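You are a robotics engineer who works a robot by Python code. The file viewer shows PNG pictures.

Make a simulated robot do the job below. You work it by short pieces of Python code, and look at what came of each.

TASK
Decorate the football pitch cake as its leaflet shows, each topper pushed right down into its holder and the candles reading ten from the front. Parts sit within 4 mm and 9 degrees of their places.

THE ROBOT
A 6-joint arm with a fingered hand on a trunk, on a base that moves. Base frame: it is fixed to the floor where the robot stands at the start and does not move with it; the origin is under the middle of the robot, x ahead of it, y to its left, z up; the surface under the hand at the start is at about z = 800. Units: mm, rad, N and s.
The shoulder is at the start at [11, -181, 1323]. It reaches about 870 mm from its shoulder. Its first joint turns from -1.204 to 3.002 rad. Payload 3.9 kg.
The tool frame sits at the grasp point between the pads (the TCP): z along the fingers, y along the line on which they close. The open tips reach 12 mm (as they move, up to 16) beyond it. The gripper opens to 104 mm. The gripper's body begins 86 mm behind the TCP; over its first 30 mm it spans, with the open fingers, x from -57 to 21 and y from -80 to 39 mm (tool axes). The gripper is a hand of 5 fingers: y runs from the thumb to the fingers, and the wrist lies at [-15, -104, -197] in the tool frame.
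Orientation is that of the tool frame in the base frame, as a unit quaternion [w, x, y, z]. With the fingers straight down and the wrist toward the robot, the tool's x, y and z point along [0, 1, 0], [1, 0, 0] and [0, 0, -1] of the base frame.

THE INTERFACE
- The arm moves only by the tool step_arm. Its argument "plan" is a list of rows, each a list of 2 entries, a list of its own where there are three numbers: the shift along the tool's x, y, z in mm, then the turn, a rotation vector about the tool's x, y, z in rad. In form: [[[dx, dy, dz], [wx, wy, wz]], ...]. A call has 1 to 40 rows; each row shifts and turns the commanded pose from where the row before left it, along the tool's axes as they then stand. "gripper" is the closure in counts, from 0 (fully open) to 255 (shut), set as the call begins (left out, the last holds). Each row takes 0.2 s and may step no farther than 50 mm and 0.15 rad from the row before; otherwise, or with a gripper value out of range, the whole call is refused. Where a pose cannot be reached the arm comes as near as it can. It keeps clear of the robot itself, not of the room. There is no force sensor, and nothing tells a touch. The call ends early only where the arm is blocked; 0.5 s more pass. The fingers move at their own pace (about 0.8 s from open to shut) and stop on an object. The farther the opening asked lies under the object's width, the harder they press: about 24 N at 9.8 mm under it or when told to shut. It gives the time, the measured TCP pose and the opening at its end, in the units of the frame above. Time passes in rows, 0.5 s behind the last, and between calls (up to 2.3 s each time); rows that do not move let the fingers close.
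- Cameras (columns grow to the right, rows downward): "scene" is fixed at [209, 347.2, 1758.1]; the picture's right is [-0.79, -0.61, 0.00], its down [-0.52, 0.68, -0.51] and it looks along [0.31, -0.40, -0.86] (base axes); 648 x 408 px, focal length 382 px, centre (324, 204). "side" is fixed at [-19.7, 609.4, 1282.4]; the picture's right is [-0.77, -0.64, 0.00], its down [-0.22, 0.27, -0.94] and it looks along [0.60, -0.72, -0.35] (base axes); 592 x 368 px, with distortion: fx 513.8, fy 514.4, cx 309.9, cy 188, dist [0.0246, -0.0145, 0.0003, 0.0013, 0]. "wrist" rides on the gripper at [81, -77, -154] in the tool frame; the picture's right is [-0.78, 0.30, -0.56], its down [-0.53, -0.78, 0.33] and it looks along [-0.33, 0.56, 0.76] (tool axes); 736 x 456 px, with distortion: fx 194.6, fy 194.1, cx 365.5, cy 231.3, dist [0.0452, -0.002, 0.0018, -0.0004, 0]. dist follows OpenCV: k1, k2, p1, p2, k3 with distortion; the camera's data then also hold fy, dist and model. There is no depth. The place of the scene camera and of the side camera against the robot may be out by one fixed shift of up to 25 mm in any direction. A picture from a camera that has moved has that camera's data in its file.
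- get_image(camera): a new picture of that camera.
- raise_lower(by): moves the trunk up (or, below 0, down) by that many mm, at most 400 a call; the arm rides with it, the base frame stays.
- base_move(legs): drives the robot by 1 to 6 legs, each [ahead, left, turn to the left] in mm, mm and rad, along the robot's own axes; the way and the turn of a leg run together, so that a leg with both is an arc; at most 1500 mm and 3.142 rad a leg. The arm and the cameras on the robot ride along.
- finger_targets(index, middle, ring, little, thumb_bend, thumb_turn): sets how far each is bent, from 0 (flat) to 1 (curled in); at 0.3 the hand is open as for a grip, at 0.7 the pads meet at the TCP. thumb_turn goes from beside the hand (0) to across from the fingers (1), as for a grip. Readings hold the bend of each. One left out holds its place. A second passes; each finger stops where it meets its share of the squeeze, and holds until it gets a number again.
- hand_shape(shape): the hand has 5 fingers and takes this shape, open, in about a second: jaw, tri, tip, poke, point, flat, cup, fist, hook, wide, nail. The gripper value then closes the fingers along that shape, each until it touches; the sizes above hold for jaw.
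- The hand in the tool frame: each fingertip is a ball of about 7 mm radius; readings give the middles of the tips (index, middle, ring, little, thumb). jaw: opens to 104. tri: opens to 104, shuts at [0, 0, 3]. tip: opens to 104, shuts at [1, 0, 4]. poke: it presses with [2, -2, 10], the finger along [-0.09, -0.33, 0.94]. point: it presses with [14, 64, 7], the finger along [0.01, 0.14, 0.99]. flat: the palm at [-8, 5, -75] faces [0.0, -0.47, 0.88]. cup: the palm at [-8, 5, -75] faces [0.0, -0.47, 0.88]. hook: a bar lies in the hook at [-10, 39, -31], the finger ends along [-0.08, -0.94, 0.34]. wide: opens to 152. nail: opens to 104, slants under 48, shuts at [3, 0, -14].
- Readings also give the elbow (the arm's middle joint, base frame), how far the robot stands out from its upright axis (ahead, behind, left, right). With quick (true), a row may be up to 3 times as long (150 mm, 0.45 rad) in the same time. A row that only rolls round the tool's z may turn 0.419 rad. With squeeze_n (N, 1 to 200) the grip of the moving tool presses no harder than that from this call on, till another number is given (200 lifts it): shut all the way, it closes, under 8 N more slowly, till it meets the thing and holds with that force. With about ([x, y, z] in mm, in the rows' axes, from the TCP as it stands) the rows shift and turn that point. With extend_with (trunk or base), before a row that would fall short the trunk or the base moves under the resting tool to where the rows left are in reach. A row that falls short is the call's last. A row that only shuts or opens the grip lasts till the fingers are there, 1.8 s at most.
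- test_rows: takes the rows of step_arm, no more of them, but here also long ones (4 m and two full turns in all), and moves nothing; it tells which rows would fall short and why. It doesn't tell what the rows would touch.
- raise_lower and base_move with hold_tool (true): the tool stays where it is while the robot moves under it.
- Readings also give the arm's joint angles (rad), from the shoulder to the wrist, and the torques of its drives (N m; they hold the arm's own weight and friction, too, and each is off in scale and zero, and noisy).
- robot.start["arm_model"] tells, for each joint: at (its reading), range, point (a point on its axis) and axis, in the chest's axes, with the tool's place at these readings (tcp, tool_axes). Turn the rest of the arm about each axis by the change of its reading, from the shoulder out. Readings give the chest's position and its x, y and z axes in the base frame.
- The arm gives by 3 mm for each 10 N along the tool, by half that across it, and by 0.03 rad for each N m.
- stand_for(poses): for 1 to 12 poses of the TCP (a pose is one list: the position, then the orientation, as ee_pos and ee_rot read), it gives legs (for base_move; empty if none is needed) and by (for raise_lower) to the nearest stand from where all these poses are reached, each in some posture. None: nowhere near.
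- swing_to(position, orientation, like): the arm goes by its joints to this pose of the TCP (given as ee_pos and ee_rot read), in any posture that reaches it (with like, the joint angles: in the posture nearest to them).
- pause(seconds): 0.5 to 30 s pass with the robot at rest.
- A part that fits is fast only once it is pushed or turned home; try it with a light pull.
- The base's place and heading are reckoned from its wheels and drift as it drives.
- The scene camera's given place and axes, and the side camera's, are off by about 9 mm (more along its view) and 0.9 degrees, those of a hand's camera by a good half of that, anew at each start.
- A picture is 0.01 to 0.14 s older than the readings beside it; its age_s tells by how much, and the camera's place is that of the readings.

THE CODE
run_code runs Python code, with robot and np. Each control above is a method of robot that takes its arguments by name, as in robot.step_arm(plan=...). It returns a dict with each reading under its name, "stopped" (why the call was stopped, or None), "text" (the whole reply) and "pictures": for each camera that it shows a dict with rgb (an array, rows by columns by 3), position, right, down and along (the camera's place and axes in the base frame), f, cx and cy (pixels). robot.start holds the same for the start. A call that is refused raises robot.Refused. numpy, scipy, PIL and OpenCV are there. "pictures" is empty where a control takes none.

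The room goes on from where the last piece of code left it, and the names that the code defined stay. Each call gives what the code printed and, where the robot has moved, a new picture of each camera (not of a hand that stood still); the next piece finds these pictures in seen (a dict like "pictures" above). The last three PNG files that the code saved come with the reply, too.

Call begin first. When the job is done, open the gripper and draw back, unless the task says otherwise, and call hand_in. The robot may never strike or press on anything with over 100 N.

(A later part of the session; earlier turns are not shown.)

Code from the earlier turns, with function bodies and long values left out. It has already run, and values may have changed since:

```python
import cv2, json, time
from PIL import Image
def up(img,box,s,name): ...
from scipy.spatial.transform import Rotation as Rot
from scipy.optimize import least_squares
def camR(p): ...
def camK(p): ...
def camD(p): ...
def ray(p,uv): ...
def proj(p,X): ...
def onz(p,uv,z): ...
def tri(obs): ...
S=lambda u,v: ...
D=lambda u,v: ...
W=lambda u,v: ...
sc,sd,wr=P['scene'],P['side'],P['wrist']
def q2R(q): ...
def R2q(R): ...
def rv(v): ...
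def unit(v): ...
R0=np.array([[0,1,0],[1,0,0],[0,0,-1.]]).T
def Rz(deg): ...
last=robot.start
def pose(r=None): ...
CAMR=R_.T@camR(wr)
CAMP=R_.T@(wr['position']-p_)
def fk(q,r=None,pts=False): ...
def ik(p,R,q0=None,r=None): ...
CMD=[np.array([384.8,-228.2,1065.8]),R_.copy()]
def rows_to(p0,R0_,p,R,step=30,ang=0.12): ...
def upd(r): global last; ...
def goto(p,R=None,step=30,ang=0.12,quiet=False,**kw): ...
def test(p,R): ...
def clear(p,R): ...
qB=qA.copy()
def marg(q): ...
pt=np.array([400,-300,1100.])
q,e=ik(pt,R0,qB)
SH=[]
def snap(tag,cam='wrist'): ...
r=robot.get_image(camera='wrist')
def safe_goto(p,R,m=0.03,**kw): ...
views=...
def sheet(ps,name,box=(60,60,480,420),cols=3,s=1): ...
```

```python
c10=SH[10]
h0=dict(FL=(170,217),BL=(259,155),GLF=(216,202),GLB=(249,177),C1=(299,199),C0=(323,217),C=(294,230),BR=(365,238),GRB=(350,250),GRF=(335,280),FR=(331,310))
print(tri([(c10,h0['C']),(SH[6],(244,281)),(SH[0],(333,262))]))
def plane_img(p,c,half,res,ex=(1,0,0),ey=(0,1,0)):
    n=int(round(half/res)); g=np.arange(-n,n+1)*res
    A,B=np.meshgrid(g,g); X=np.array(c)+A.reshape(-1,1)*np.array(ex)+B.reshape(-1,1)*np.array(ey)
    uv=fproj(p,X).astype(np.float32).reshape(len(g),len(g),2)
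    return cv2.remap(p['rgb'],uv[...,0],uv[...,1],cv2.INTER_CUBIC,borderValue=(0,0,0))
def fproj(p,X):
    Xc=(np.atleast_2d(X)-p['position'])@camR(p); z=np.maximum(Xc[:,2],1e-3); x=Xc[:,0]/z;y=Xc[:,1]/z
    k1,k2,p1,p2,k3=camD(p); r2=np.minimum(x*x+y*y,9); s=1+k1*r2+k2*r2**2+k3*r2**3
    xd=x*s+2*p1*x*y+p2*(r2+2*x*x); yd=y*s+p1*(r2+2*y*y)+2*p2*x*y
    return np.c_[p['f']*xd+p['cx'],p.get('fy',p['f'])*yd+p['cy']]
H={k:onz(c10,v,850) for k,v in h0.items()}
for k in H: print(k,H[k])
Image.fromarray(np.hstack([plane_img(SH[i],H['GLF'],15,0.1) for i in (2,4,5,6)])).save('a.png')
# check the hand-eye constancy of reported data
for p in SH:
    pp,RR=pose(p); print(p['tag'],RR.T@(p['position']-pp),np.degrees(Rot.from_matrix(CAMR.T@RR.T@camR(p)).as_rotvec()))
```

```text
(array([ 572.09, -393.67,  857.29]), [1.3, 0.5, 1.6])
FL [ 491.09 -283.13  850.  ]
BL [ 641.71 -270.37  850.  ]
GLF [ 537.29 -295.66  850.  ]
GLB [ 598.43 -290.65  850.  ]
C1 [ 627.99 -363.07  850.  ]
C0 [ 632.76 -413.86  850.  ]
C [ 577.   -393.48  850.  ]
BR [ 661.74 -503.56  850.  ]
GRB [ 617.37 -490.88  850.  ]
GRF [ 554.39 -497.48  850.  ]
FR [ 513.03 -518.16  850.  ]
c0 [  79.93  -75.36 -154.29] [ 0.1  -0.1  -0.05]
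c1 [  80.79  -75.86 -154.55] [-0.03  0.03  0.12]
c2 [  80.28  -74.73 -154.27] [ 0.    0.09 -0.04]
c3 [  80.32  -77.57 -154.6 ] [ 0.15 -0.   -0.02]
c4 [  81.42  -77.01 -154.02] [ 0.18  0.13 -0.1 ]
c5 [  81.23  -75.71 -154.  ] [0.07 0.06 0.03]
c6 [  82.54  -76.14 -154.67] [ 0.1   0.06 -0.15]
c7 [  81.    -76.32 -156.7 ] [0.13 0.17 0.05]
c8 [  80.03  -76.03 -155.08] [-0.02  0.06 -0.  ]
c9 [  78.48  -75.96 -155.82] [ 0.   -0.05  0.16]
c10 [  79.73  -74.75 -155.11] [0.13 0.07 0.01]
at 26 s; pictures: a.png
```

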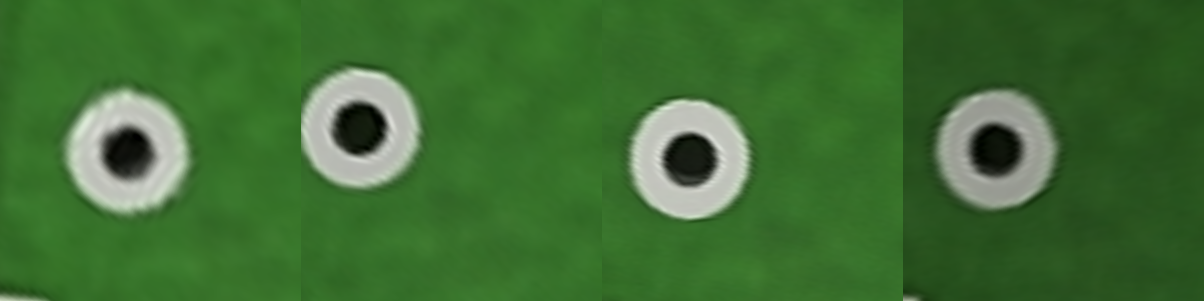

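```python
def ring_tmpl(res,Ro=6.0,Ri=2.65,Rm=7.6):
    n=int(round(Rm/res)); g=np.arange(-n,n+1)*res; A,B=np.meshgrid(g,g); r=np.hypot(A,B)
    s=lambda x:1/(1+np.exp(-x/0.3))
    return (s(Ro-r)*s(r-Ri)-0.15*s(Ri-r)).astype(np.float32),(r<=Rm).astype(np.float32)
def find_ring(p,c,search=10,res=0.2):
    T,M=ring_tmpl(res); half=search+7.6
    im=plane_img(p,c,half,res).astype(np.float32); g=im[...,2]
    sc_=cv2.matchTemplate(g,T,cv2.TM_CCOEFF_NORMED,mask=M); sc_[~np.isfinite(sc_)]=0
    j,i=np.unravel_index(np.argmax(sc_),sc_.shape)
    if not(0<i<sc_.shape[1]-1 and 0<j<sc_.shape[0]-1): return None,0,None
    sub=lambda a,b,c_:0.5*(a-c_)/(a-2*b+c_-1e-12)
    di=sub(sc_[j,i-1],sc_[j,i],sc_[j,i+1]);dj=sub(sc_[j-1,i],sc_[j,i],sc_[j+1,i])
    X=np.array(c)+np.array([(i+di-(sc_.shape[1]-1)/2)*res,(j+dj-(sc_.shape[0]-1)/2)*res,0])
    return fproj(p,X)[0],float(sc_[j,i]),X
H={k:onz(c10,v,857) for k,v in h0.items()}
HK=list(H)
obs=[]
for i,p in enumerate(SH):
    s=''
    for k in HK:
        uv,scr,X=find_ring(p,H[k])
        s+=' %s %.2f'%(k,scr)
        if scr>0.72 and 8<uv[0]<728 and 8<uv[1]<448: obs.append((i,k,uv))
    print(p['tag'],s)
def corr(p,x):
    q=dict(p); R=camR(p); q['position']=p['position']+R@x[:3]; R2=R@rv(x[3:6]); q['right'],q['down'],q['along']=R2.T; return q
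def from_ee(p):
    pp,RR=pose(p); q=dict(p); q['position']=pp+RR@CAMP; q['right'],q['down'],q['along']=(RR@CAMR).T; return q
def BA(ps,free=False,sp=0.7,sr=0.002):
    def f(x):
        res=[]
        cams=[corr(p,x[:6]+(x[39+6*i:45+6*i] if free else 0)) for i,p in enumerate(ps)]
        for i in range(len(ps)):
            oo=[o for o in obs if o[0]==i]
            X=np.array([x[6+3*HK.index(o[1]):9+3*HK.index(o[1])] for o in oo])
            res.append(((fproj(cams[i],X)-np.array([o[2] for o in oo]))/0.15).ravel())
        res.append(x[:3]/5);res.append(x[3:6]/0.01)
        if free: res.append((x[39:].reshape(-1,6)/[sp,sp,sp,sr,sr,sr]).ravel())
        return np.concatenate(res)
    x0=np.r_[np.zeros(6),np.array([H[k] for k in HK]).ravel(),np.zeros(6*len(ps) if free else 0)]
    s=least_squares(f,x0,loss='soft_l1',x_scale='jac')
    print('rms px',0.15*np.sqrt(np.mean(s.fun[:2*len(obs)]**2)),'dp',s.x[:3],'dr deg',np.degrees(s.x[3:6])); return s
s1=BA(SH[:11]); s2=BA([from_ee(p) for p in SH[:11]]); s3=BA(SH[:11],True)
print(s3.x[6:39].reshape(-1,3)); d=s3.x[39:].reshape(-1,6); print(np.c_[d[:,:3],np.degrees(d[:,3:])])
```

```text
c0  FL 0.95 BL 0.94 GLF 0.96 GLB 0.96 C1 0.95 C0 0.94 C 0.92 BR 0.88 GRB 0.94 GRF 0.64 FR 0.00
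c1  FL 0.94 BL 0.93 GLF 0.97 GLB 0.96 C1 0.96 C0 0.96 C 0.95 BR 0.90 GRB 0.96 GRF 0.97 FR 0.64
c2  FL 0.95 BL 0.93 GLF 0.97 GLB 0.97 C1 0.98 C0 0.97 C 0.95 BR 0.92 GRB 0.96 GRF 0.96 FR 0.62
c3  FL 0.96 BL 0.92 GLF 0.98 GLB 0.97 C1 0.96 C0 0.95 C 0.94 BR 0.34 GRB 0.32 GRF 0.09 FR 0.93
c4  FL 0.00 BL 0.95 GLF 0.96 GLB 0.97 C1 0.97 C0 0.96 C 0.96 BR 0.91 GRB 0.96 GRF 0.16 FR 0.95
c5  FL 0.06 BL 0.00 GLF 0.95 GLB 0.96 C1 0.97 C0 0.96 C 0.96 BR 0.93 GRB 0.96 GRF 0.96 FR 0.95
c6  FL 0.39 BL 0.00 GLF 0.96 GLB 0.96 C1 0.96 C0 0.97 C 0.96 BR 0.93 GRB 0.97 GRF 0.97 FR 0.94
c7  FL 0.95 BL 0.93 GLF 0.97 GLB 0.98 C1 0.97 C0 0.97 C 0.96 BR 0.93 GRB 0.96 GRF 0.96 FR 0.00
c8  FL 0.96 BL 0.91 GLF 0.97 GLB 0.96 C1 0.95 C0 0.96 C 0.93 BR 0.09 GRB 0.00 GRF 0.84 FR 0.95
c9  FL 0.95 BL 0.93 GLF 0.96 GLB 0.96 C1 0.94 C0 0.96 C 0.95 BR 0.94 GRB 0.94 GRF 0.97 FR 0.96
c10  FL 0.94 BL 0.90 GLF 0.96 GLB 0.96 C1 0.94 C0 0.95 C 0.92 BR 0.88 GRB 0.96 GRF 0.97 FR 0.94
rms px 0.39925367458745936 dp [ 17.79 -11.15 -24.67] dr deg [ 0.43  0.16 -0.7 ]
rms px 0.42461108456535485 dp [ 0.86  3.23 -2.07] dr deg [0.74 0.38 0.03]
rms px 0.03287128529951403 dp [1.15 0.41 0.52] dr deg [ 0.48 -0.05 -0.42]
[[ 487.92 -289.34  865.48]
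 [ 631.02 -274.72  865.25]
 [ 531.3  -300.94  865.36]
 [ 590.89 -294.89  865.27]
 [ 620.09 -364.14  865.15]
 [ 625.04 -411.83  865.02]
 [ 570.91 -393.25  864.98]
 [ 654.04 -497.49  864.76]
 [ 610.56 -485.73  864.96]
 [ 550.86 -491.98  864.7 ]
 [ 510.59 -512.2   864.8 ]]
[[ 0.47  0.11 -0.05 -0.02  0.14  0.  ]
 [ 0.28 -0.19 -0.24  0.02  0.03 -0.06]
 [-0.37  0.24 -0.39 -0.1  -0.05  0.02]
 [ 0.03 -0.54  0.21  0.01  0.02  0.11]
 [ 0.08 -0.01  0.2  -0.01 -0.07 -0.  ]
 [ 0.15 -0.57 -0.53  0.07  0.02  0.01]
 [-0.05  0.23 -0.07 -0.01  0.02  0.01]
 [-0.18  0.24  0.86  0.02 -0.05 -0.04]
 [-0.11  0.62  0.27  0.02 -0.01 -0.01]
 [-0.13 -0.36  0.25  0.07  0.01  0.01]
 [-0.1   0.15 -0.35 -0.06 -0.02 -0.04]]
at 26 s; pictures: none, as the robot has not moved
```

```python
views=[([540,-420,990],0,[0,0.45,0]),([500,-420,980],0,[0,0.5,0]),([600,-430,970],0,[0,-0.45,0]),([640,-430,980],-10,[0,-0.6,0]),([570,-380,980],0,[0.4,0,0]),([560,-350,990],10,[0.55,-0.2,0]),([560,-480,970],0,[-0.4,0,0]),([560,-500,980],-10,[-0.5,-0.2,0]),([540,-440,990],0,[0,0,0])]
for i,(p,y,t) in enumerate(views):
    R=rv(t)@Rz(y)@R0
    print(clear(np.array(p,float),R))
    if safe_goto(p,R): snap('t%d'%(i+1))
sheet(SH[11:],'a.png',cols=4)
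```

```text
leaf dist -6 minz 948
skip [540, -420, 990] [ 0.98  0.43  0.    1.24  0.34 -1.99 -0.15] 5.850726200383737e-13
leaf dist 23 minz 935
skip [500, -420, 980] [ 0.85  0.49  0.    1.36  0.44 -2.01 -0.1 ] 22.72230963350997
leaf dist -43 minz 931
at [ 599.4 -430.4  969. ] err [-0.6 -0.4 -1. ] rot [ 0.33  0.29 -0.01] open 103.4 q [0.374, 0.691, 0.0, 1.728, 0.611, -0.93, 0.126]
leaf dist -60 minz 927
at [ 641.2 -430.4  979.4] err [ 1.2 -0.4 -0.6] rot [0.32 0.07 0.25] open 103.4 q [0.442, 0.552, 0.0, 1.62, 0.377, -0.775, 0.284]
leaf dist -31 minz 947
at [ 571.  -379.7  979.2] err [ 1.   0.3 -0.8] rot [ 0.02 -0.13  0.22] open 103.4 q [0.635, 0.689, 0.0, 1.581, 1.007, -1.48, 0.223]
leaf dist -10 minz 934
at [ 560.5 -351.2  989.9] err [ 0.5 -1.2 -0.1] rot [-0.1   0.26  0.05] open 103.4 q [0.408, 0.855, 0.0, 1.731, 1.342, -1.077, 0.134]
leaf dist -28 minz 951
at [ 561.6 -479.9  967.8] err [ 1.6  0.1 -2.2] rot [0.25 0.37 0.17] open 103.4 q [0.611, 0.525, 0.0, 1.616, 0.208, -1.503, -0.204]
leaf dist -22 minz 942
at [ 560.2 -500.7  978.1] err [ 0.2 -0.7 -1.9] rot [0.12 0.04 0.33] open 103.4 q [0.426, 0.583, 0.0, 1.733, 0.049, -1.223, 0.052]
leaf dist -4 minz 979
at [ 540.2 -440.1  990.3] err [ 0.2 -0.1  0.3] rot [-0.08 -0.08  0.  ] open 103.4 q [0.576, 0.728, 0.0, 1.73, 0.719, -1.573, 0.103]
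at 36 s; pictures: scene, wrist, side, a.png
```

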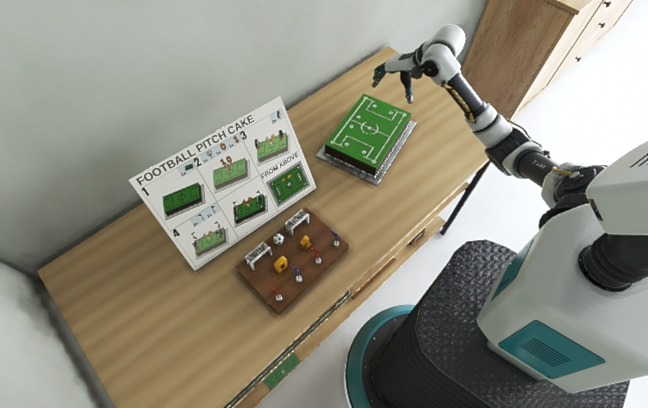

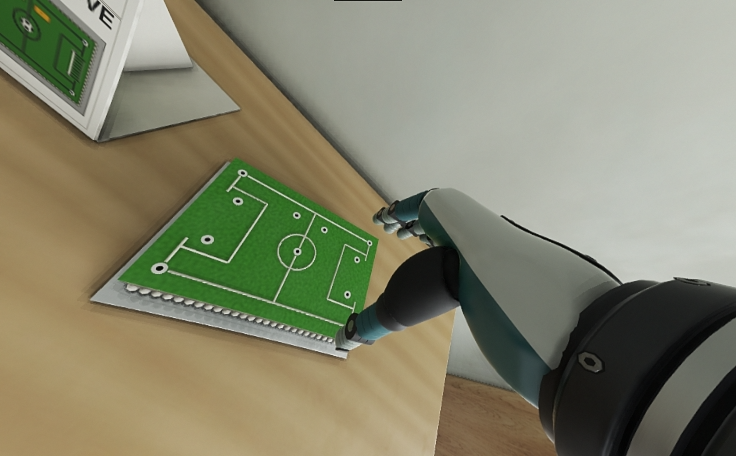

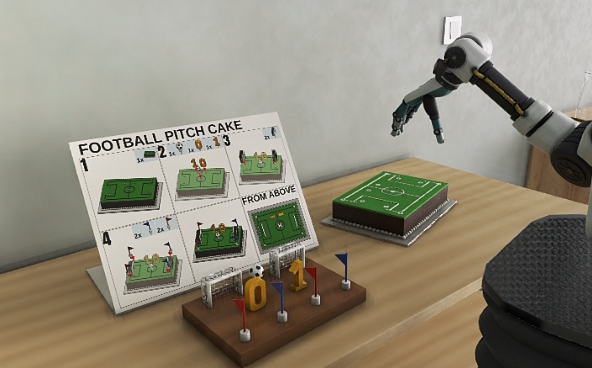

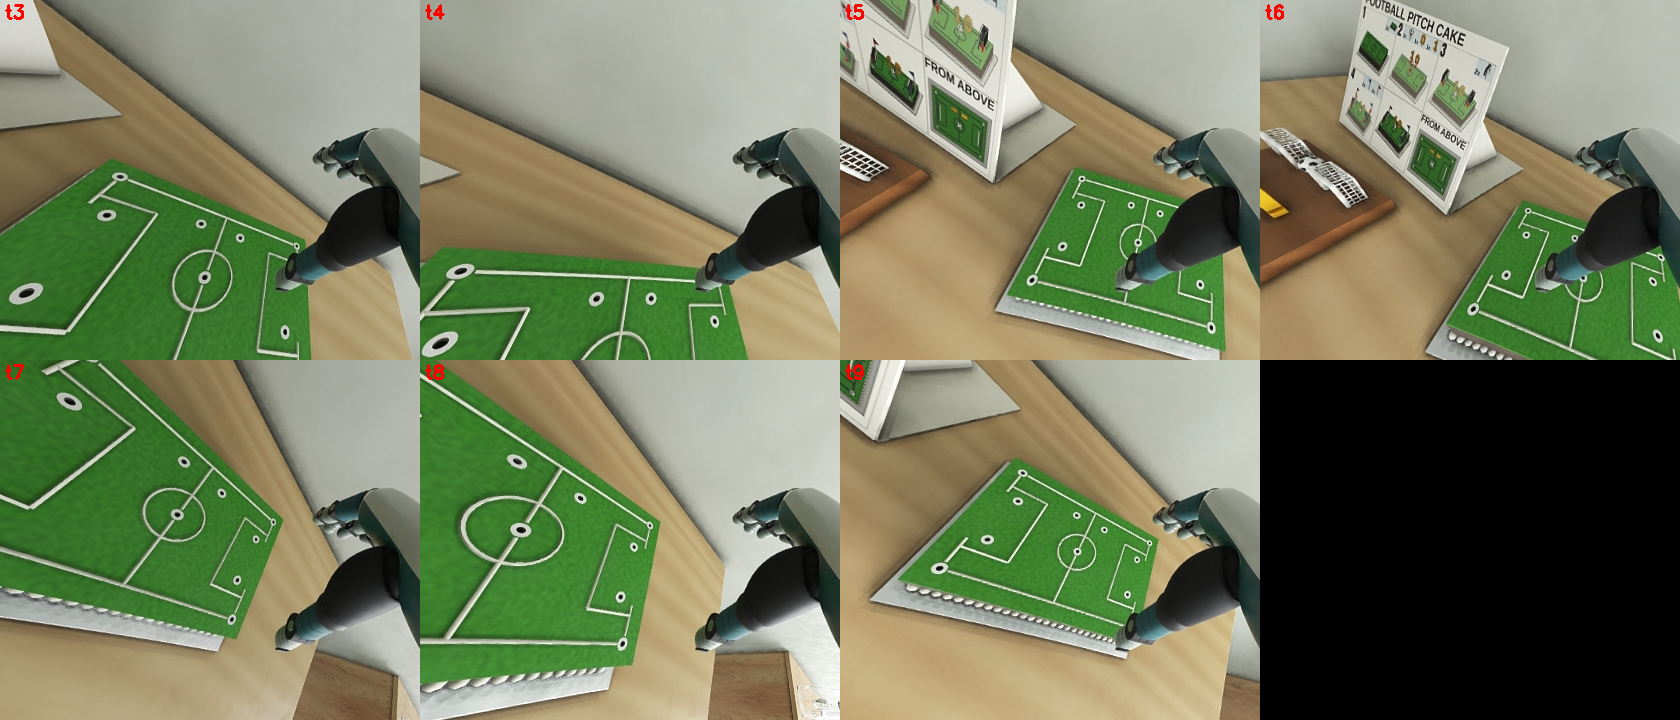

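```python
CM=dict(FL=(-72,112),BL=(72,112),FR=(-72,-112),BR=(72,-112),GLF=(-30,96),GLB=(30,96),GRF=(-30,-96),GRB=(30,-96),C=(0,0),C1=(52,24),C0=(52,-24))
CM={k:np.array([*v,0.]) for k,v in CM.items()}
CAKE=[np.array([570.9,-393.3,865.0]),Rz(5.83)]
def mkcam(p,pos,R):
    q=dict(p); q['position']=np.array(pos,float); q['right'],q['down'],q['along']=R.T; return q
def cam_in(p,F):  # camera expressed in frame F
    return mkcam(p,F[1].T@(p['position']-F[0]),F[1].T@camR(p))
def pnp(c0,model,keys=None,search=4,thr=0.85,finder=None,verbose=False,sp=3.,sr=0.01):
    c=c0
    for it in range(2):
        oo=[]
        for k in (keys or model):
            u=fproj(c,model[k])[0]
            if not(5<u[0]<730 and 5<u[1]<450): continue
            uv,s,X=(finder or find_ring)(c,model[k],search if it==0 else 2.5)
            if s>thr and 6<uv[0]<729 and 6<uv[1]<449: oo.append((k,uv,s))
        X=np.array([model[o[0]] for o in oo]);U=np.array([o[1] for o in oo])
        f=lambda x:np.r_[((fproj(corr(c0,x),X)-U)/0.06).ravel(),x[:3]/sp,x[3:]/sr]
        s=least_squares(f,np.zeros(6),loss='soft_l1',f_scale=2,x_scale=[1,1,1,.005,.005,.005]); c=corr(c0,s.x)
    rms=0.06*np.sqrt(np.mean(s.fun[:-6]**2))
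    if verbose: print('pnp n',len(oo),[o[0] for o in oo],'rms %.3f'%rms,'shift',c['position']-c0['position'])
    return c,rms,len(oo)
XC=s3.x[:6].copy()
CC=[]
for p in SH:
    c,rms,n=pnp(cam_in(corr(p,XC),CAKE),CM); CC.append(c); print(p['tag'],n,round(rms,3),end='; ')
def he(ps):
    def f(x):
        F=[CAKE[0]+x[6:9],rv(x[9:12])@CAKE[1]]; res=[]
        for p,c in zip(ps,CC):
            a=cam_in(corr(p,x[:6]),F); res+=list((a['position']-c['position'])/0.5)+list(Rot.from_matrix(camR(a)@camR(c).T).as_rotvec()/0.0012)
        return np.array(res)
    s=least_squares(f,np.zeros(12)); cov=np.linalg.inv(s.jac.T@s.jac); r=s.fun.reshape(-1,6)
    print('\ndp',s.x[:3],'dr',np.degrees(s.x[3:6]),'cake',CAKE[0]+s.x[6:9],np.degrees(s.x[9:]),'sd',np.sqrt(np.diag(cov))[[0,1,2,6,7,8]],'res',r[:,:3].std(0)*.5,np.degrees(r[:,3:].std(0)*.0012)); return s.x
x1=he(SH); x2=he([from_ee(p) for p in SH])
print('tool-frame cam pos',CAMP+CAMR@x2[:3])
```

```text
c0 9 0.031; c1 10 0.043; c2 10 0.045; c3 8 0.033; c4 9 0.048; c5 9 0.062; c6 9 0.06; c7 10 0.045; c8 8 0.054; c9 11 0.043; c10 11 0.039; t3 8 0.04; Traceback (most recent call last):
  File "code11", line 27, in <module>
    c,rms,n=pnp(cam_in(corr(p,XC),CAKE),CM); CC.append(c); print(p['tag'],n,round(rms,3),end='; ')
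            ~~~^^^^^^^^^^^^^^^^^^^^^^^^^^^^
  File "code11", line 20, in pnp
    s=least_squares(f,np.zeros(6),loss='soft_l1',f_scale=2,x_scale=[1,1,1,.005,.005,.005]); c=corr(c0,s.x)
  File "code11", line 19, in <lambda>
    f=lambda x:np.r_[((fproj(corr(c0,x),X)-U)/0.06).ravel(),x[:3]/sp,x[3:]/sr]
                       ~~~~~^^^^^^^^^^^^^^
  File "code8", line 11, in fproj
    Xc=(np.atleast_2d(X)-p['position'])@camR(p); z=np.maximum(Xc[:,2],1e-3); x=Xc[:,0]/z;y=Xc[:,1]/z
        ~~~~~~~~~~~~~~~~^~~~~~~~~~~~~~
ValueError: operands could not be broadcast together with shapes (1,0) (3,)
at 36 s; pictures: none, as the robot has not moved
```

```python
CC=[]
for p in SH:
    c,rms,n=pnp(cam_in(corr(p,XC),CAKE),CM,search=10,verbose=True); CC.append(c)
def he(ps):
    def f(x):
        F=[CAKE[0]+x[6:9],rv(x[9:12])@CAKE[1]]; res=[]
        for p,c in zip(ps,CC):
            a=cam_in(corr(p,x[:6]),F); res+=list((a['position']-c['position'])/0.5)+list(Rot.from_matrix(camR(a)@camR(c).T).as_rotvec()/0.0012)
        return np.array(res)
    s=least_squares(f,np.zeros(12)); cov=np.linalg.inv(s.jac.T@s.jac); r=s.fun.reshape(-1,6)
    print('\ndp',s.x[:3],'dr',np.degrees(s.x[3:6]),'cake',CAKE[0]+s.x[6:9],np.degrees(s.x[9:]),'sd',np.sqrt(np.diag(cov))[[0,1,2,6,7,8]],'res',r[:,:3].std(0)*.5,np.degrees(r[:,3:].std(0)*.0012)); return s.x
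x1=he(SH); x2=he([from_ee(p) for p in SH])
print('tool-frame cam pos',CAMP+CAMR@x2[:3])
```

```text
pnp n 9 ['FL', 'BL', 'BR', 'GLF', 'GLB', 'GRB', 'C', 'C1', 'C0'] rms 0.031 shift [-0.51  0.01  0.16]
pnp n 10 ['FL', 'BL', 'BR', 'GLF', 'GLB', 'GRF', 'GRB', 'C', 'C1', 'C0'] rms 0.043 shift [-0.03  0.08  0.4 ]
pnp n 10 ['FL', 'BL', 'BR', 'GLF', 'GLB', 'GRF', 'GRB', 'C', 'C1', 'C0'] rms 0.045 shift [-0.64  0.45 -0.04]
pnp n 8 ['FL', 'BL', 'FR', 'GLF', 'GLB', 'C', 'C1', 'C0'] rms 0.033 shift [ 0.36  0.47 -0.11]
pnp n 9 ['BL', 'FR', 'BR', 'GLF', 'GLB', 'GRB', 'C', 'C1', 'C0'] rms 0.048 shift [ 0.05 -0.23  0.06]
pnp n 9 ['FR', 'BR', 'GLF', 'GLB', 'GRF', 'GRB', 'C', 'C1', 'C0'] rms 0.062 shift [ 0.06 -0.04  0.74]
pnp n 9 ['FR', 'BR', 'GLF', 'GLB', 'GRF', 'GRB', 'C', 'C1', 'C0'] rms 0.060 shift [-0.45  0.11  0.06]
pnp n 10 ['FL', 'BL', 'BR', 'GLF', 'GLB', 'GRF', 'GRB', 'C', 'C1', 'C0'] rms 0.045 shift [-0.23 -0.24 -0.88]
pnp n 8 ['FL', 'BL', 'FR', 'GLF', 'GLB', 'C', 'C1', 'C0'] rms 0.054 shift [-0.31 -1.1  -0.39]
pnp n 11 ['FL', 'BL', 'FR', 'BR', 'GLF', 'GLB', 'GRF', 'GRB', 'C', 'C1', 'C0'] rms 0.043 shift [-0.28  0.15 -0.35]
pnp n 11 ['FL', 'BL', 'FR', 'BR', 'GLF', 'GLB', 'GRF', 'GRB', 'C', 'C1', 'C0'] rms 0.039 shift [-0.41  0.38  0.16]
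pnp n 8 ['BL', 'BR', 'GLF', 'GLB', 'GRF', 'C', 'C1', 'C0'] rms 0.040 shift [ 3.44 -1.14  0.78]
pnp n 6 ['BL', 'GLB', 'GRB', 'C', 'C1', 'C0'] rms 0.041 shift [5.09 0.1  2.13]
pnp n 9 ['FL', 'BL', 'FR', 'GLF', 'GLB', 'GRF', 'C', 'C1', 'C0'] rms 0.035 shift [ 1.37  2.44 -0.3 ]
pnp n 8 ['FL', 'BL', 'BR', 'GLF', 'GLB', 'GRF', 'GRB', 'C1'] rms 0.065 shift [2.42 3.48 1.62]
pnp n 10 ['BL', 'FR', 'BR', 'GLF', 'GLB', 'GRF', 'GRB', 'C', 'C1', 'C0'] rms 0.054 shift [-0.22 -3.64  1.23]
pnp n 7 ['FR', 'BR', 'GRF', 'GRB', 'C', 'C1', 'C0'] rms 0.055 shift [ 1.91 -3.69  0.69]
pnp n 10 ['FL', 'BL', 'BR', 'GLF', 'GLB', 'GRF', 'GRB', 'C', 'C1', 'C0'] rms 0.042 shift [ 0.61  0.39 -0.43]

dp [-3.32  2.7   6.93] dr [ 0.29  0.05 -0.15] cake [ 570.95 -393.64  856.91] [ 0.01  0.01 -0.35] sd [0.33 0.3  0.36 0.3  0.3  0.44] res [0.48 0.52 0.46] [0.08 0.09 0.06]

dp [-3.97  4.77  6.55] dr [ 0.38  0.15 -0.1 ] cake [ 569.69 -393.66  855.98] [-0.   -0.05 -0.38] sd [0.33 0.3  0.36 0.3  0.3  0.44] res [0.52 0.72 0.47] [0.1  0.08 0.07]
tool-frame cam pos [  79.46  -76.63 -145.81]
at 36 s; pictures: none, as the robot has not moved
```

```python
XC=x1[:6].copy(); CAKE=[CAKE[0]+x1[6:9],rv(x1[9:12])@CAKE[1]]
CAKE[1]=Rz(np.degrees(np.arctan2(CAKE[1][1,0],CAKE[1][0,0]))); print(CAKE)
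MP=CAMP+CAMR@x2[:3]; MR=CAMR@rv(x2[3:6])
def toolcam(p): return mkcam(p,MP,MR)
def tool_of(c):
    R=camR(c)@MR.T; return c['position']-R@MP,R
def view(p,box,s,marks=(),name=None):
    x0,y0,x1_,y1=box
    im=cv2.resize(p['rgb'][y0:y1,x0:x1_],None,fx=s,fy=s,interpolation=cv2.INTER_CUBIC)
    for m in marks:
        uv=(np.atleast_2d(m[0])-[x0,y0]+0.5)*s-0.5; col=m[1]
        if len(m)>2 and m[2]=='l': cv2.polylines(im,[np.round(uv*16).astype(np.int32)],False,col,1,cv2.LINE_AA,4)
        else:
            for u in uv: cv2.circle(im,tuple(int(round(a*16)) for a in u),int(16*(m[2] if len(m)>2 else 2)),col,1,cv2.LINE_AA,4)
    if name: Image.fromarray(im).save(name)
    return im
def tipmarks(p,s):
    c=toolcam(p); out=[]
    for t in p['fingertips']:
        z=((np.array(t)-MP)@MR)[2]; out.append((fproj(c,np.array(t,float)),(255,0,0),7*194/z*s))
    return out
ims=[]
p=snap('jaw'); ims.append(view(p,(300,160,480,370),3,tipmarks(p,3)))
for shp in('tri','tip','nail'):
    r=upd(robot.hand_shape(shape=shp)); print(shp,'open',r['opening'],r['fingertips'],r['bend'])
    for g in(150,200,230):
        r=upd(robot.step_arm(plan=[[[0,0,0],[0,0,0]]]*2,gripper=g)); print(g,r['opening'],r['fingertips'],r['bend'])
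        if g==200: p=snap(shp); ims.append(view(p,(300,160,480,370),3,tipmarks(p,3)))
Image.fromarray(np.vstack([np.hstack(ims[:2]),np.hstack(ims[2:])])).save('a.png')
```

```text
[array([ 570.95, -393.64,  856.91]), array([[ 1. , -0.1,  0. ],
       [ 0.1,  1. ,  0. ],
       [ 0. ,  0. ,  1. ]])]
tri open 101.8 [[9.4, 58.5, 3.0], [-9.1, 59.4, 4.3], [-24.7, -7.0, -52.1], [-35.9, -8.7, -57.3], [-0.4, -58.6, 2.6]] [0.31, 0.3, 0.93, 0.93, 0.3, 0.97]
150 43.0 [[9.9, 28.0, 3.5], [-8.8, 28.1, 2.5], [-24.5, -7.2, -55.7], [-37.3, -7.7, -61.8], [1.2, -28.8, 2.9]] [0.54, 0.54, 0.95, 0.96, 0.53, 1.0]
200 21.2 [[8.4, 17.6, 4.5], [-8.7, 16.5, 3.6], [-24.8, -6.6, -55.7], [-35.3, -8.6, -62.8], [0.7, -15.9, 1.0]] [0.62, 0.63, 0.95, 0.97, 0.62, 1.0]
230 6.7 [[9.3, 11.8, 4.0], [-9.2, 11.8, 3.8], [-24.8, -6.6, -55.7], [-36.8, -8.3, -62.0], [0.6, -12.9, 3.2]] [0.66, 0.66, 0.95, 0.96, 0.68, 1.0]
tip open 101.4 [[2.0, 56.2, 3.4], [-8.5, -3.2, -45.9], [-24.5, -6.9, -55.3], [-36.6, -8.2, -61.9], [-0.4, -59.7, 2.1]] [0.31, 0.92, 0.95, 0.96, 0.3, 0.98]
150 42.0 [[0.1, 28.1, 4.0], [-8.9, -3.6, -48.0], [-24.5, -6.9, -55.3], [-37.2, -8.1, -61.4], [-0.2, -28.4, 2.7]] [0.54, 0.93, 0.95, 0.96, 0.54, 1.0]
200 22.1 [[0.3, 17.4, 4.3], [-8.0, -4.2, -46.5], [-24.5, -6.9, -55.3], [-37.2, -8.1, -61.4], [-0.2, -18.3, 3.1]] [0.61, 0.93, 0.95, 0.96, 0.61, 1.0]
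230 8.3 [[1.2, 11.9, 3.9], [-8.0, -4.2, -46.5], [-24.5, -6.9, -55.3], [-36.6, -7.5, -62.2], [0.2, -12.1, 3.5]] [0.65, 0.93, 0.95, 0.96, 0.66, 1.0]
nail open 101.1 [[-0.1, 56.0, 3.2], [-8.0, -4.2, -46.5], [-24.5, -6.9, -55.3], [-36.6, -7.5, -62.2], [-0.6, -57.7, 1.6]] [0.31, 0.93, 0.95, 0.96, 0.31, 0.97]
150 43.9 [[0.7, 29.1, -14.4], [-8.0, -4.2, -46.5], [-24.5, -6.9, -55.3], [-36.6, -7.5, -62.2], [1.4, -28.2, -14.7]] [0.63, 0.93, 0.95, 0.96, 0.41, 1.0]
200 21.3 [[3.7, 16.9, -14.5], [-8.0, -4.2, -46.5], [-25.0, -6.6, -56.1], [-36.6, -7.5, -62.2], [1.8, -19.0, -14.9]] [0.72, 0.93, 0.95, 0.96, 0.5, 1.0]
230 10.2 [[4.3, 11.3, -14.1], [-9.1, -4.4, -47.1], [-25.0, -6.6, -56.1], [-37.0, -8.4, -62.6], [2.7, -12.8, -16.3]] [0.74, 0.93, 0.95, 0.96, 0.5, 1.0]
at 52 s; pictures: scene, wrist, side, a.png
```

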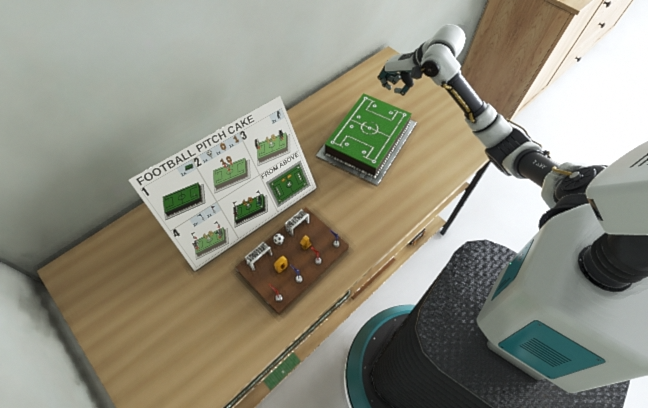

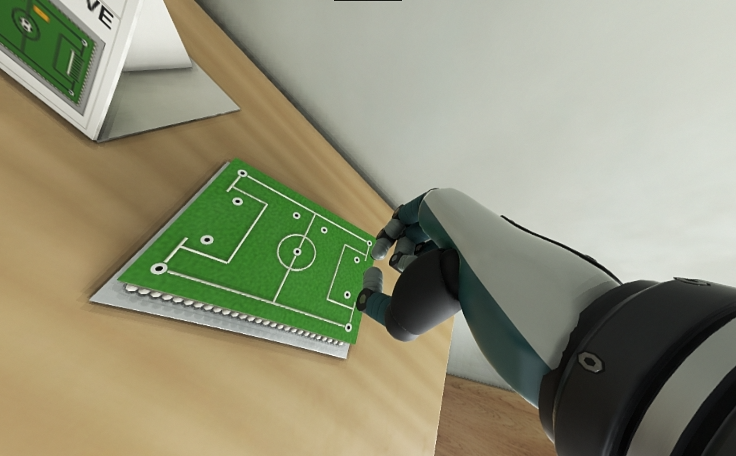

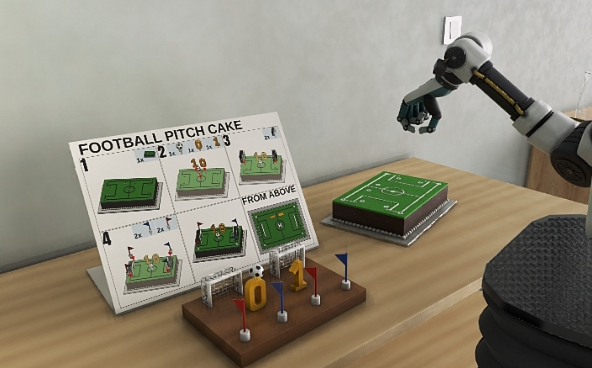

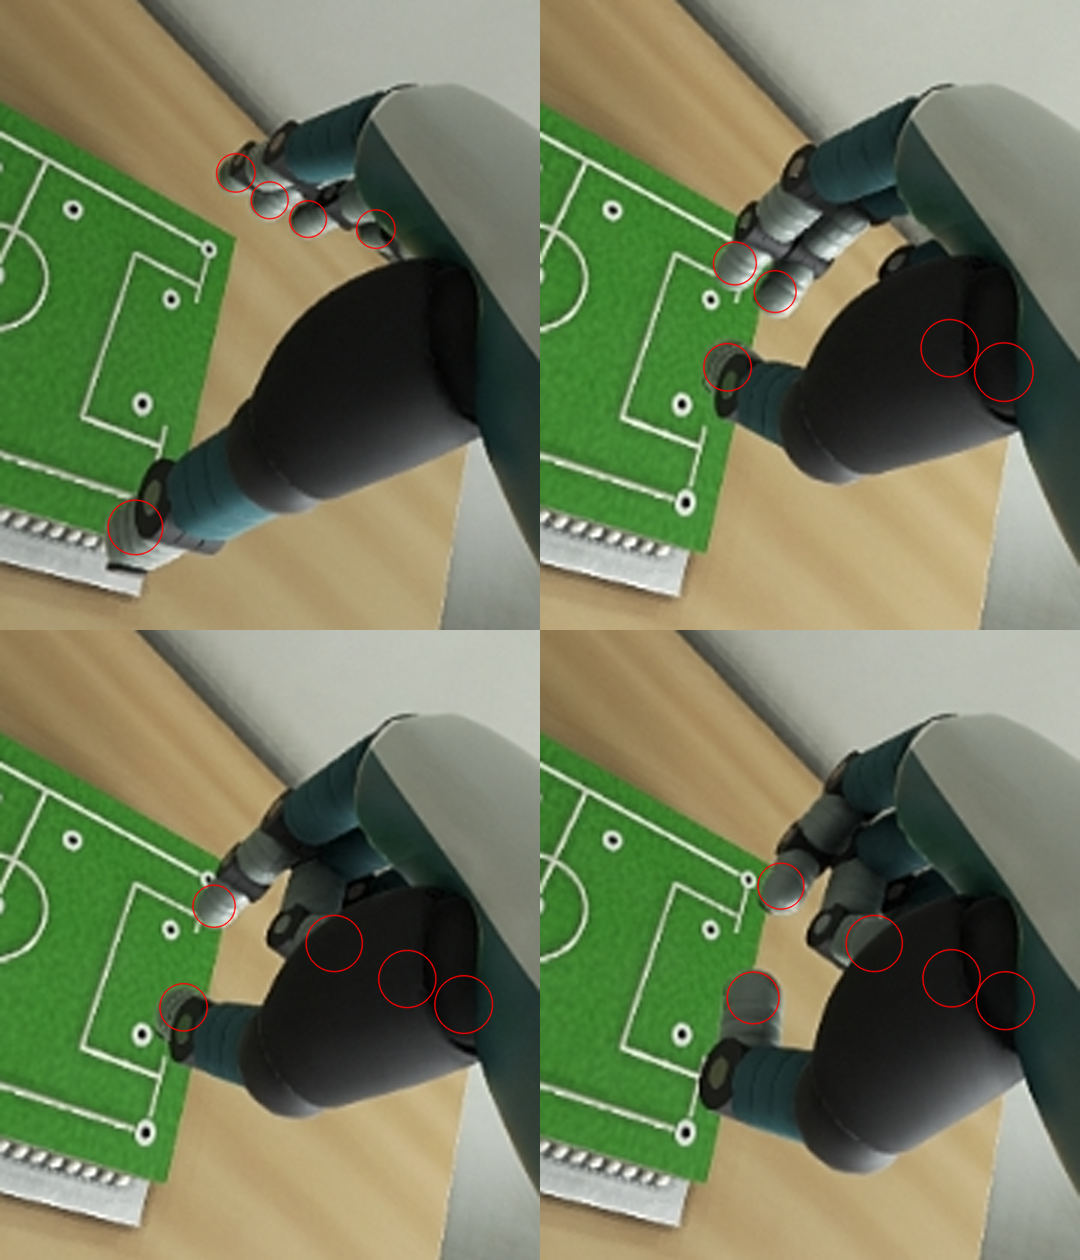

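```python
print(tri([(seen['scene'],(413,340)),(seen['side'],(484,290))]),tri([(seen['scene'],(468,240)),(seen['side'],(545,217))]))
for z in(860,900,940): print(z,[onz(sc,uv,z)[:2] for uv in[(413,340),(445,378),(468,240),(490,240),(430,285)]])
def fake(bx,by,hd,dz=-100):
    t=-dz/100; pitch=0.004+0.045*t
    c=np.array([-29.2+13.2*t+1.5,-2,1321.4-101.5*t]); C=rv([0,pitch,0])
    R=Rz(hd); return {'chest position':R@c+[bx,by,0],'chest axes':(R@C).T}
qn=np.array([0.5,0.5,0,1.6,0.5,-1.4,0.1])
def yawrange(p,r,tilt=np.eye(3),m=0.08):
    ok=[]
    for y in range(-120,181,15):
        q,e=ik(np.array(p,float),Rz(y)@tilt@R0,qn,r)
        if e<0.5 and marg(q)>m: ok.append(y)
    return (ok[0],ok[-1],len(ok)) if ok else None
TP=dict(f1=[466,185,850],f4=[429,-10,850],ball=[555,77,865],goalL=[575,160,875],goalR=[540,0,875])
for b in[(0,0,45),(25,200,25),(25,200,40),(40,300,20),(55,400,0)]:
    print(b,{k:yawrange(p,fake(*b)) for k,p in TP.items()})
for dz in(-100,-150):
  for b in[(0,0,0),(-15,-100,0)]:
    print(b,dz,{k:yawrange(CAKE[0]+CAKE[1]@CM[k]+[0,0,25],fake(*b,dz)) for k in('FL','BL','FR','BR','C')})
```

```text
(array([153.74, 119.25, 984.79]), [9.4, 9.4]) (array([ 166.76, -143.27,  979.34]), [8.3, 8.3])
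860 [array([154.78,  87.42]), array([ 59.78, 113.56]), array([ 169.16, -214.05]), array([ 123.95, -248.62]), array([187.75, -48.61])]
900 [array([157.19,  98.99]), array([ 66.43, 123.97]), array([ 170.94, -189.05]), array([ 127.74, -222.09]), array([188.7 , -30.98])]
940 [array([159.61, 110.56]), array([ 73.07, 134.38]), array([ 172.71, -164.06]), array([ 131.52, -195.55]), array([189.64, -13.35])]
(0, 0, 45) {'f1': (30, 120, 7), 'f4': (-30, 165, 6), 'ball': (-30, 135, 12), 'goalL': (-45, 120, 12), 'goalR': (-15, 135, 6)}
(25, 200, 25) {'f1': (15, 105, 7), 'f4': (-45, 150, 3), 'ball': (-60, 105, 12), 'goalL': (-60, 105, 12), 'goalR': (-45, 120, 6)}
(25, 200, 40) {'f1': (-45, 150, 8), 'f4': None, 'ball': (-30, 150, 3), 'goalL': (-30, 135, 8), 'goalR': (165, 165, 1)}
(40, 300, 20) {'f1': (-75, 120, 12), 'f4': (-60, 150, 2), 'ball': (-60, 105, 10), 'goalL': (-60, 105, 12), 'goalR': (-45, 120, 4)}
(55, 400, 0) {'f1': (-15, 75, 7), 'f4': (-75, 90, 7), 'ball': (-90, 75, 12), 'goalL': (-90, 75, 12), 'goalR': (-90, 75, 12)}
(0, 0, 0) -100 {'FL': (-90, 75, 12), 'BL': (-105, 75, 13), 'FR': (-120, 60, 13), 'BR': (-60, 0, 5), 'C': (-120, 75, 14)}
(-15, -100, 0) -100 {'FL': (-15, 75, 7), 'BL': (-90, 75, 12), 'FR': (-105, 75, 13), 'BR': (-75, 30, 8), 'C': (-120, 90, 15)}
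(0, 0, 0) -150 {'FL': (-75, 75, 11), 'BL': (-105, 75, 13), 'FR': (-90, 75, 12), 'BR': (-75, 15, 7), 'C': (-90, 90, 13)}
(-15, -100, 0) -150 {'FL': (-15, 60, 6), 'BL': (-90, 90, 13), 'FR': (-75, 60, 10), 'BR': (-75, 30, 8), 'C': (-90, 75, 12)}
at 52 s; pictures: none, as the robot has not moved
```

```python
res=[]
for bx in(-90,-45,0,30):
  for by in(100,200,300):
    for hd in(20,30,40,50):
        if bx>0.145*by+1: continue
        r=fake(bx,by,hd); ms=[]
        for k,p in TP.items():
            for y,dz in((-25,0),(10,0),(-10,80)):
                q,e=ik(np.array(p,float)+[0,0,dz],Rz(y)@R0,qn,r); ms.append(marg(q)-e/100)
        res.append((round(min(ms),2),bx,by,hd))
res.sort(reverse=True); print(res[:15])
```

```text
[(0.11, -90, 200, 20), (0.11, -90, 100, 30), (0.01, -45, 200, 20), (-0.06, -45, 100, 30), (-0.06, -90, 300, 20), (-0.19, -90, 100, 40), (-0.24, 0, 200, 20), (-0.25, -90, 200, 30), (-0.28, -90, 100, 20), (-0.3, -45, 100, 40), (-0.37, 0, 100, 30), (-0.43, -45, 300, 20), (-0.46, 0, 100, 40), (-0.49, -45, 200, 30), (-0.57, -45, 100, 20)]
at 52 s; pictures: none, as the robot has not moved
```

```python
def base_pose(r=None): return np.array((r or last)['robot x, y, heading'],float)
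def base_to(x,y,hd_deg,**kw):
    b=base_pose(); th=np.radians(hd_deg)-b[2]
    d=Rz(-np.degrees(b[2]))[:2,:2]@(np.array([x,y])-b[:2])
    legs=[]
    if np.linalg.norm(d)>3: legs.append([float(d[0]),float(d[1]),0.])
    if abs(th)>0.01: legs.append([0.,0.,float(th)])
    if not legs: return
    r=upd(robot.base_move(legs=legs,**kw)); b2=base_pose()
    if not kw.get('hold_tool'):
        Rr=Rz(np.degrees(b2[2]-b[2])); CMD[0]=Rr@(CMD[0]-[*b[:2],0])+[*b2[:2],0]; CMD[1]=Rr@CMD[1]
    pm,Rm=pose(); print('base',b2[:2],np.degrees(b2[2]),'tcp',pm,'cmd diff',pm-CMD[0],np.degrees(Rot.from_matrix(Rm@CMD[1].T).as_rotvec()))
    return r
upd(robot.hand_shape(shape='tip')); upd(robot.step_arm(plan=[[[0,0,0],[0,0,0]]],gripper=200))
safe_goto([470,-400,1010],Rz(-10)@R0)
r=base_to(-60,200,20); print(r['text'])
```

```text
at [ 470.7 -401.7 1008.9] err [ 0.7 -1.7 -1.1] rot [ 0.32 -0.03  0.34] open 21.3 q [0.318, 0.946, 0.0, 2.129, 0.768, -1.599, 0.579]
STOPPED: stopped in leg 1: the robot was blocked (the scanner: something stands in the base's way); the commanded pose is now the measured one
base [-5.1 14.8] -0.17188733853924698 tcp [ 464.7 -386.8 1009.5] cmd diff [-2.1  -4.37 -0.5 ] [-0.01 -0.16 -0.28]
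time: 59.1
ee_pos: [464.7, -386.8, 1009.5]
ee_rot: [0.001, 0.767, 0.641, 0.001]
opening: 21.3
shape: tip
bend: [0.6, 0.93, 0.95, 0.96, 0.62, 1.0]
fingertips: [[0.2, 18.2, 4.1], [-8.9, -3.7, -46.8], [-25.0, -6.6, -56.1], [-37.0, -8.4, -62.6], [-0.2, -20.1, 3.2]]
joint angles: [0.321, 0.932, 0.0, 2.133, 0.749, -1.609, 0.581]
joint torques: [13.1, 6.2, -0.66, 3.71, -0.93, 0.83, -0.13]
elbow: [99.0, -433.4, 1036.5]
trunk travel left (down, up): [-324.0, 133.0]
robot x, y, heading: [-5.1, 14.8, -0.003]
stands out: [515.0, 285.0, 284.0, 530.0]
chest position: [-21.0, 10.5, 1219.0]
chest axes: [[0.9988, -0.0001, -0.0488], [0.0002, 1.0, 0.0036], [0.0488, -0.0036, 0.9988]]
stopped in leg 1: the robot was blocked (the scanner: something stands in the base's way); the commanded pose is now the measured one
at 59 s; pictures: scene, wrist, side
```

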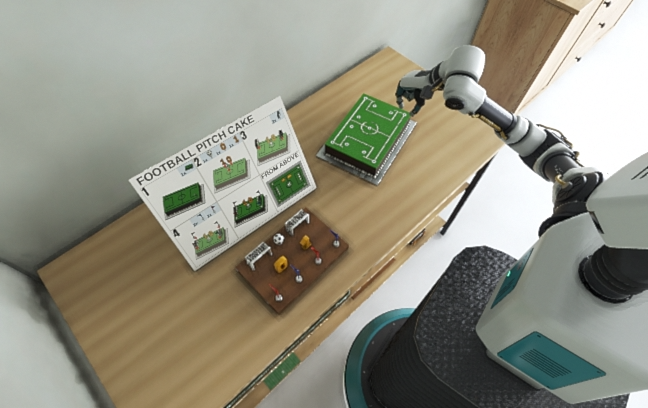

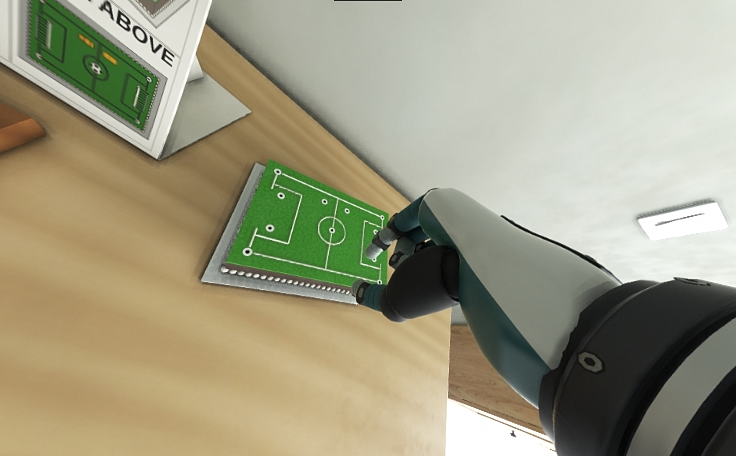

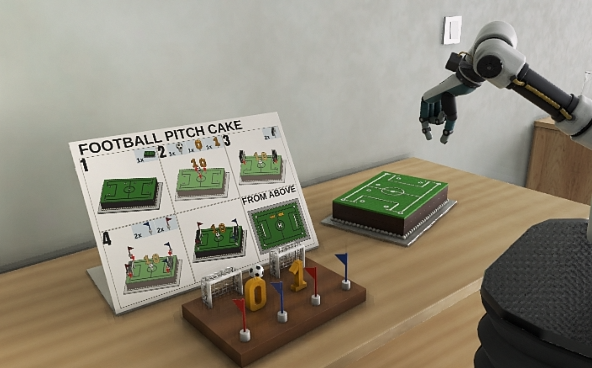

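```python
tc=toolcam(SH[0]); best=[]
tgt=np.array([-100,450,100.])
for p in([480,0,1080],[480,-100,1100],[520,-50,1120],[450,100,1100]):
  for y in(30,50,70,90,110):
    for t in(0,0.3,0.6,0.9):
        R=Rz(y)@rv([t,0,0])@R0; q,e=ik(np.array(p,float),R)
        if e<0.5 and marg(q)>0.1:
            Xt=R.T@(tgt-p); uv=fproj(tc,Xt)[0]
            if ((Xt-MP)@MR)[2]>0 and 30<uv[0]<400 and 30<uv[1]<420: print(p,y,t,uv,q,round(marg(q),2),p+R@MP,clear(np.array(p,float),R))
```

```text
[480, 0, 1080] 30 0.9 [274.75 395.26] [ 0.7  -0.    0.    1.95  1.09 -1.9   0.57] 0.11 [ 446.05  -94.46 1232.88] leaf dist 154 minz 1028
[480, -100, 1100] 30 0.9 [270.45 376.95] [ 0.73  0.39  0.    1.9   1.47 -1.77  0.6 ] 0.24 [ 446.05 -194.46 1252.88] leaf dist 143 minz 1048
[520, -50, 1120] 30 0.9 [269.14 393.17] [ 0.87  0.16  0.    1.76  1.25 -1.86  0.57] 0.15 [ 486.05 -144.46 1272.88] leaf dist 130 minz 1068
at 59 s; pictures: none, as the robot has not moved
```

```python
def path_ok(p,R,n=8,p0=None,R0_=None,q=None,r=None):
    p0=CMD[0] if p0 is None else p0; R0_=CMD[1] if R0_ is None else R0_
    w=Rot.from_matrix(R0_.T@R).as_rotvec(); m=9
    for s in np.linspace(0,1,n+1)[1:]:
        q,e=ik(p0+s*(np.array(p,float)-p0),R0_@rv(w*s),q,r); m=min(m,marg(q)-e/100)
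    return m,q
def safe_goto(p,R=None,m=0.02,**kw):
    R=CMD[1] if R is None else R
    mm,q=path_ok(p,R)
    if mm<m: print('skip',p,q,mm); return None
    return goto(p,R,**kw)
safe_goto([500,-330,1080],Rz(10)@rv([0.3,0,0])@R0)
safe_goto([480,-130,1100],Rz(30)@rv([1.0,0,0])@R0)
```

```text
at [ 498.6 -333.9 1080.2] err [-1.4 -3.9  0.2] rot [ 0.12  0.01 -0.24] open 21.3 q [0.661, 0.871, 0.0, 1.915, 1.225, -1.677, 0.36]
at [ 480.4 -133.  1101. ] err [ 0.4 -3.   1. ] rot [ 0.13 -0.09 -0.57] open 21.3 q [0.703, 0.527, 0.0, 1.84, 1.644, -1.665, 0.576]
at 63 s; pictures: scene, wrist, side
```

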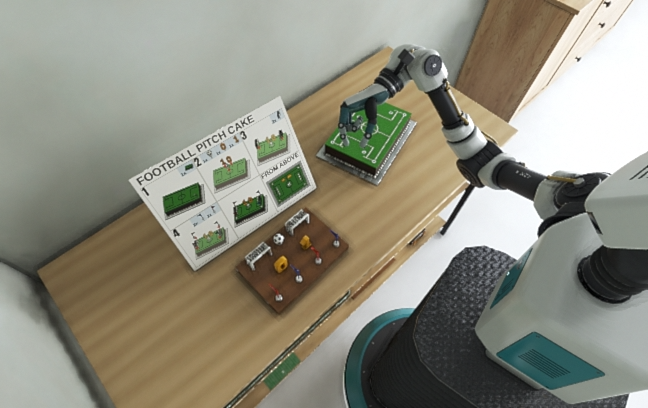

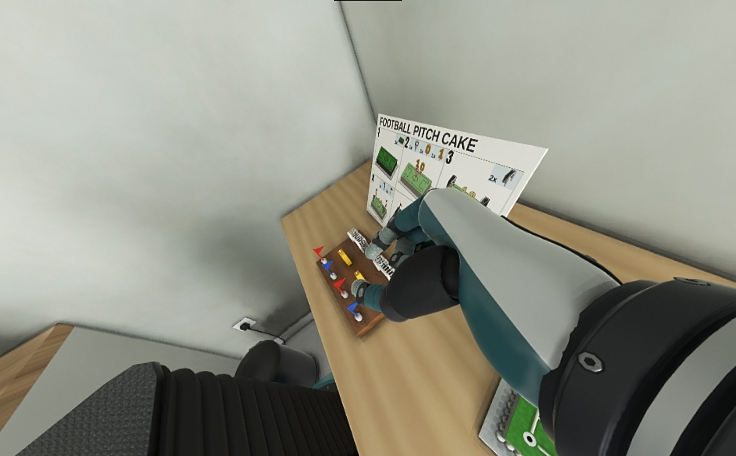

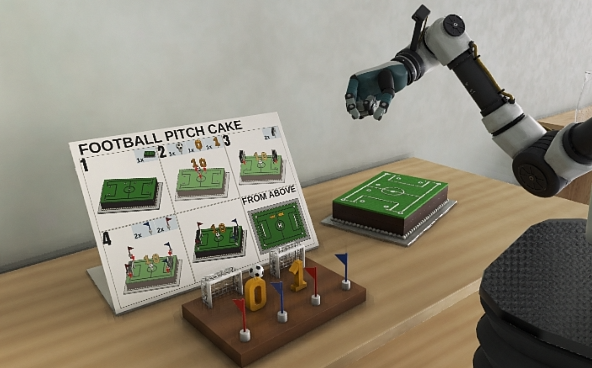

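```python
CMD[0]=CMD[0]+[-0.5,-3.3,0]; CMD[1]=Rz(-0.3)@CMD[1]
p=snap('left'); c=corr(p,XC)
im=view(p,(0,200,400,456),3.5); im=(255*(im/255.)**0.6).astype(np.uint8); Image.fromarray(im).save('a.png')
for uv in[(72,325),(150,340),(236,360),(300,330)]: print('floor',uv,onz(c,uv,0))
for z in(200,300,400): print(z,[onz(c,uv,z)[:2] for uv in[(237,372),(265,341),(282,355),(275,378)]])
for uv in[(318,365),(314,380),(330,380)]: print(uv,onz(c,uv,0),onz(c,uv,200))
print(onz(c,(282,218),800))
```

```text
floor (72, 325) [-2133.57  3321.28     0.  ]
floor (150, 340) [-1101.29  1904.19     0.  ]
floor (236, 360) [-423.15  954.76    0.  ]
floor (300, 330) [ 30.32 729.89   0.  ]
200 [array([-289.43,  689.18]), array([-100.55,  708.02]), array([-42.12, 542.45]), array([-112.94,  472.35])]
300 [array([-218.35,  600.27]), array([-47.54, 617.31]), array([  5.3 , 467.57]), array([-58.74, 404.18])]
400 [array([-147.27,  511.36]), array([  5.48, 526.59]), array([ 52.73, 392.69]), array([ -4.54, 336.  ])]
(318, 365) [ 27.83 445.49   0.  ] [ 96.22 335.35 200.  ]
(314, 380) [-27.53 401.88   0.  ] [ 49.75 298.74 200.  ]
(330, 380) [ 47.15 328.23   0.  ] [112.44 236.91 200.  ]
[463.14 635.56 800.  ]
at 63 s; pictures: a.png
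```

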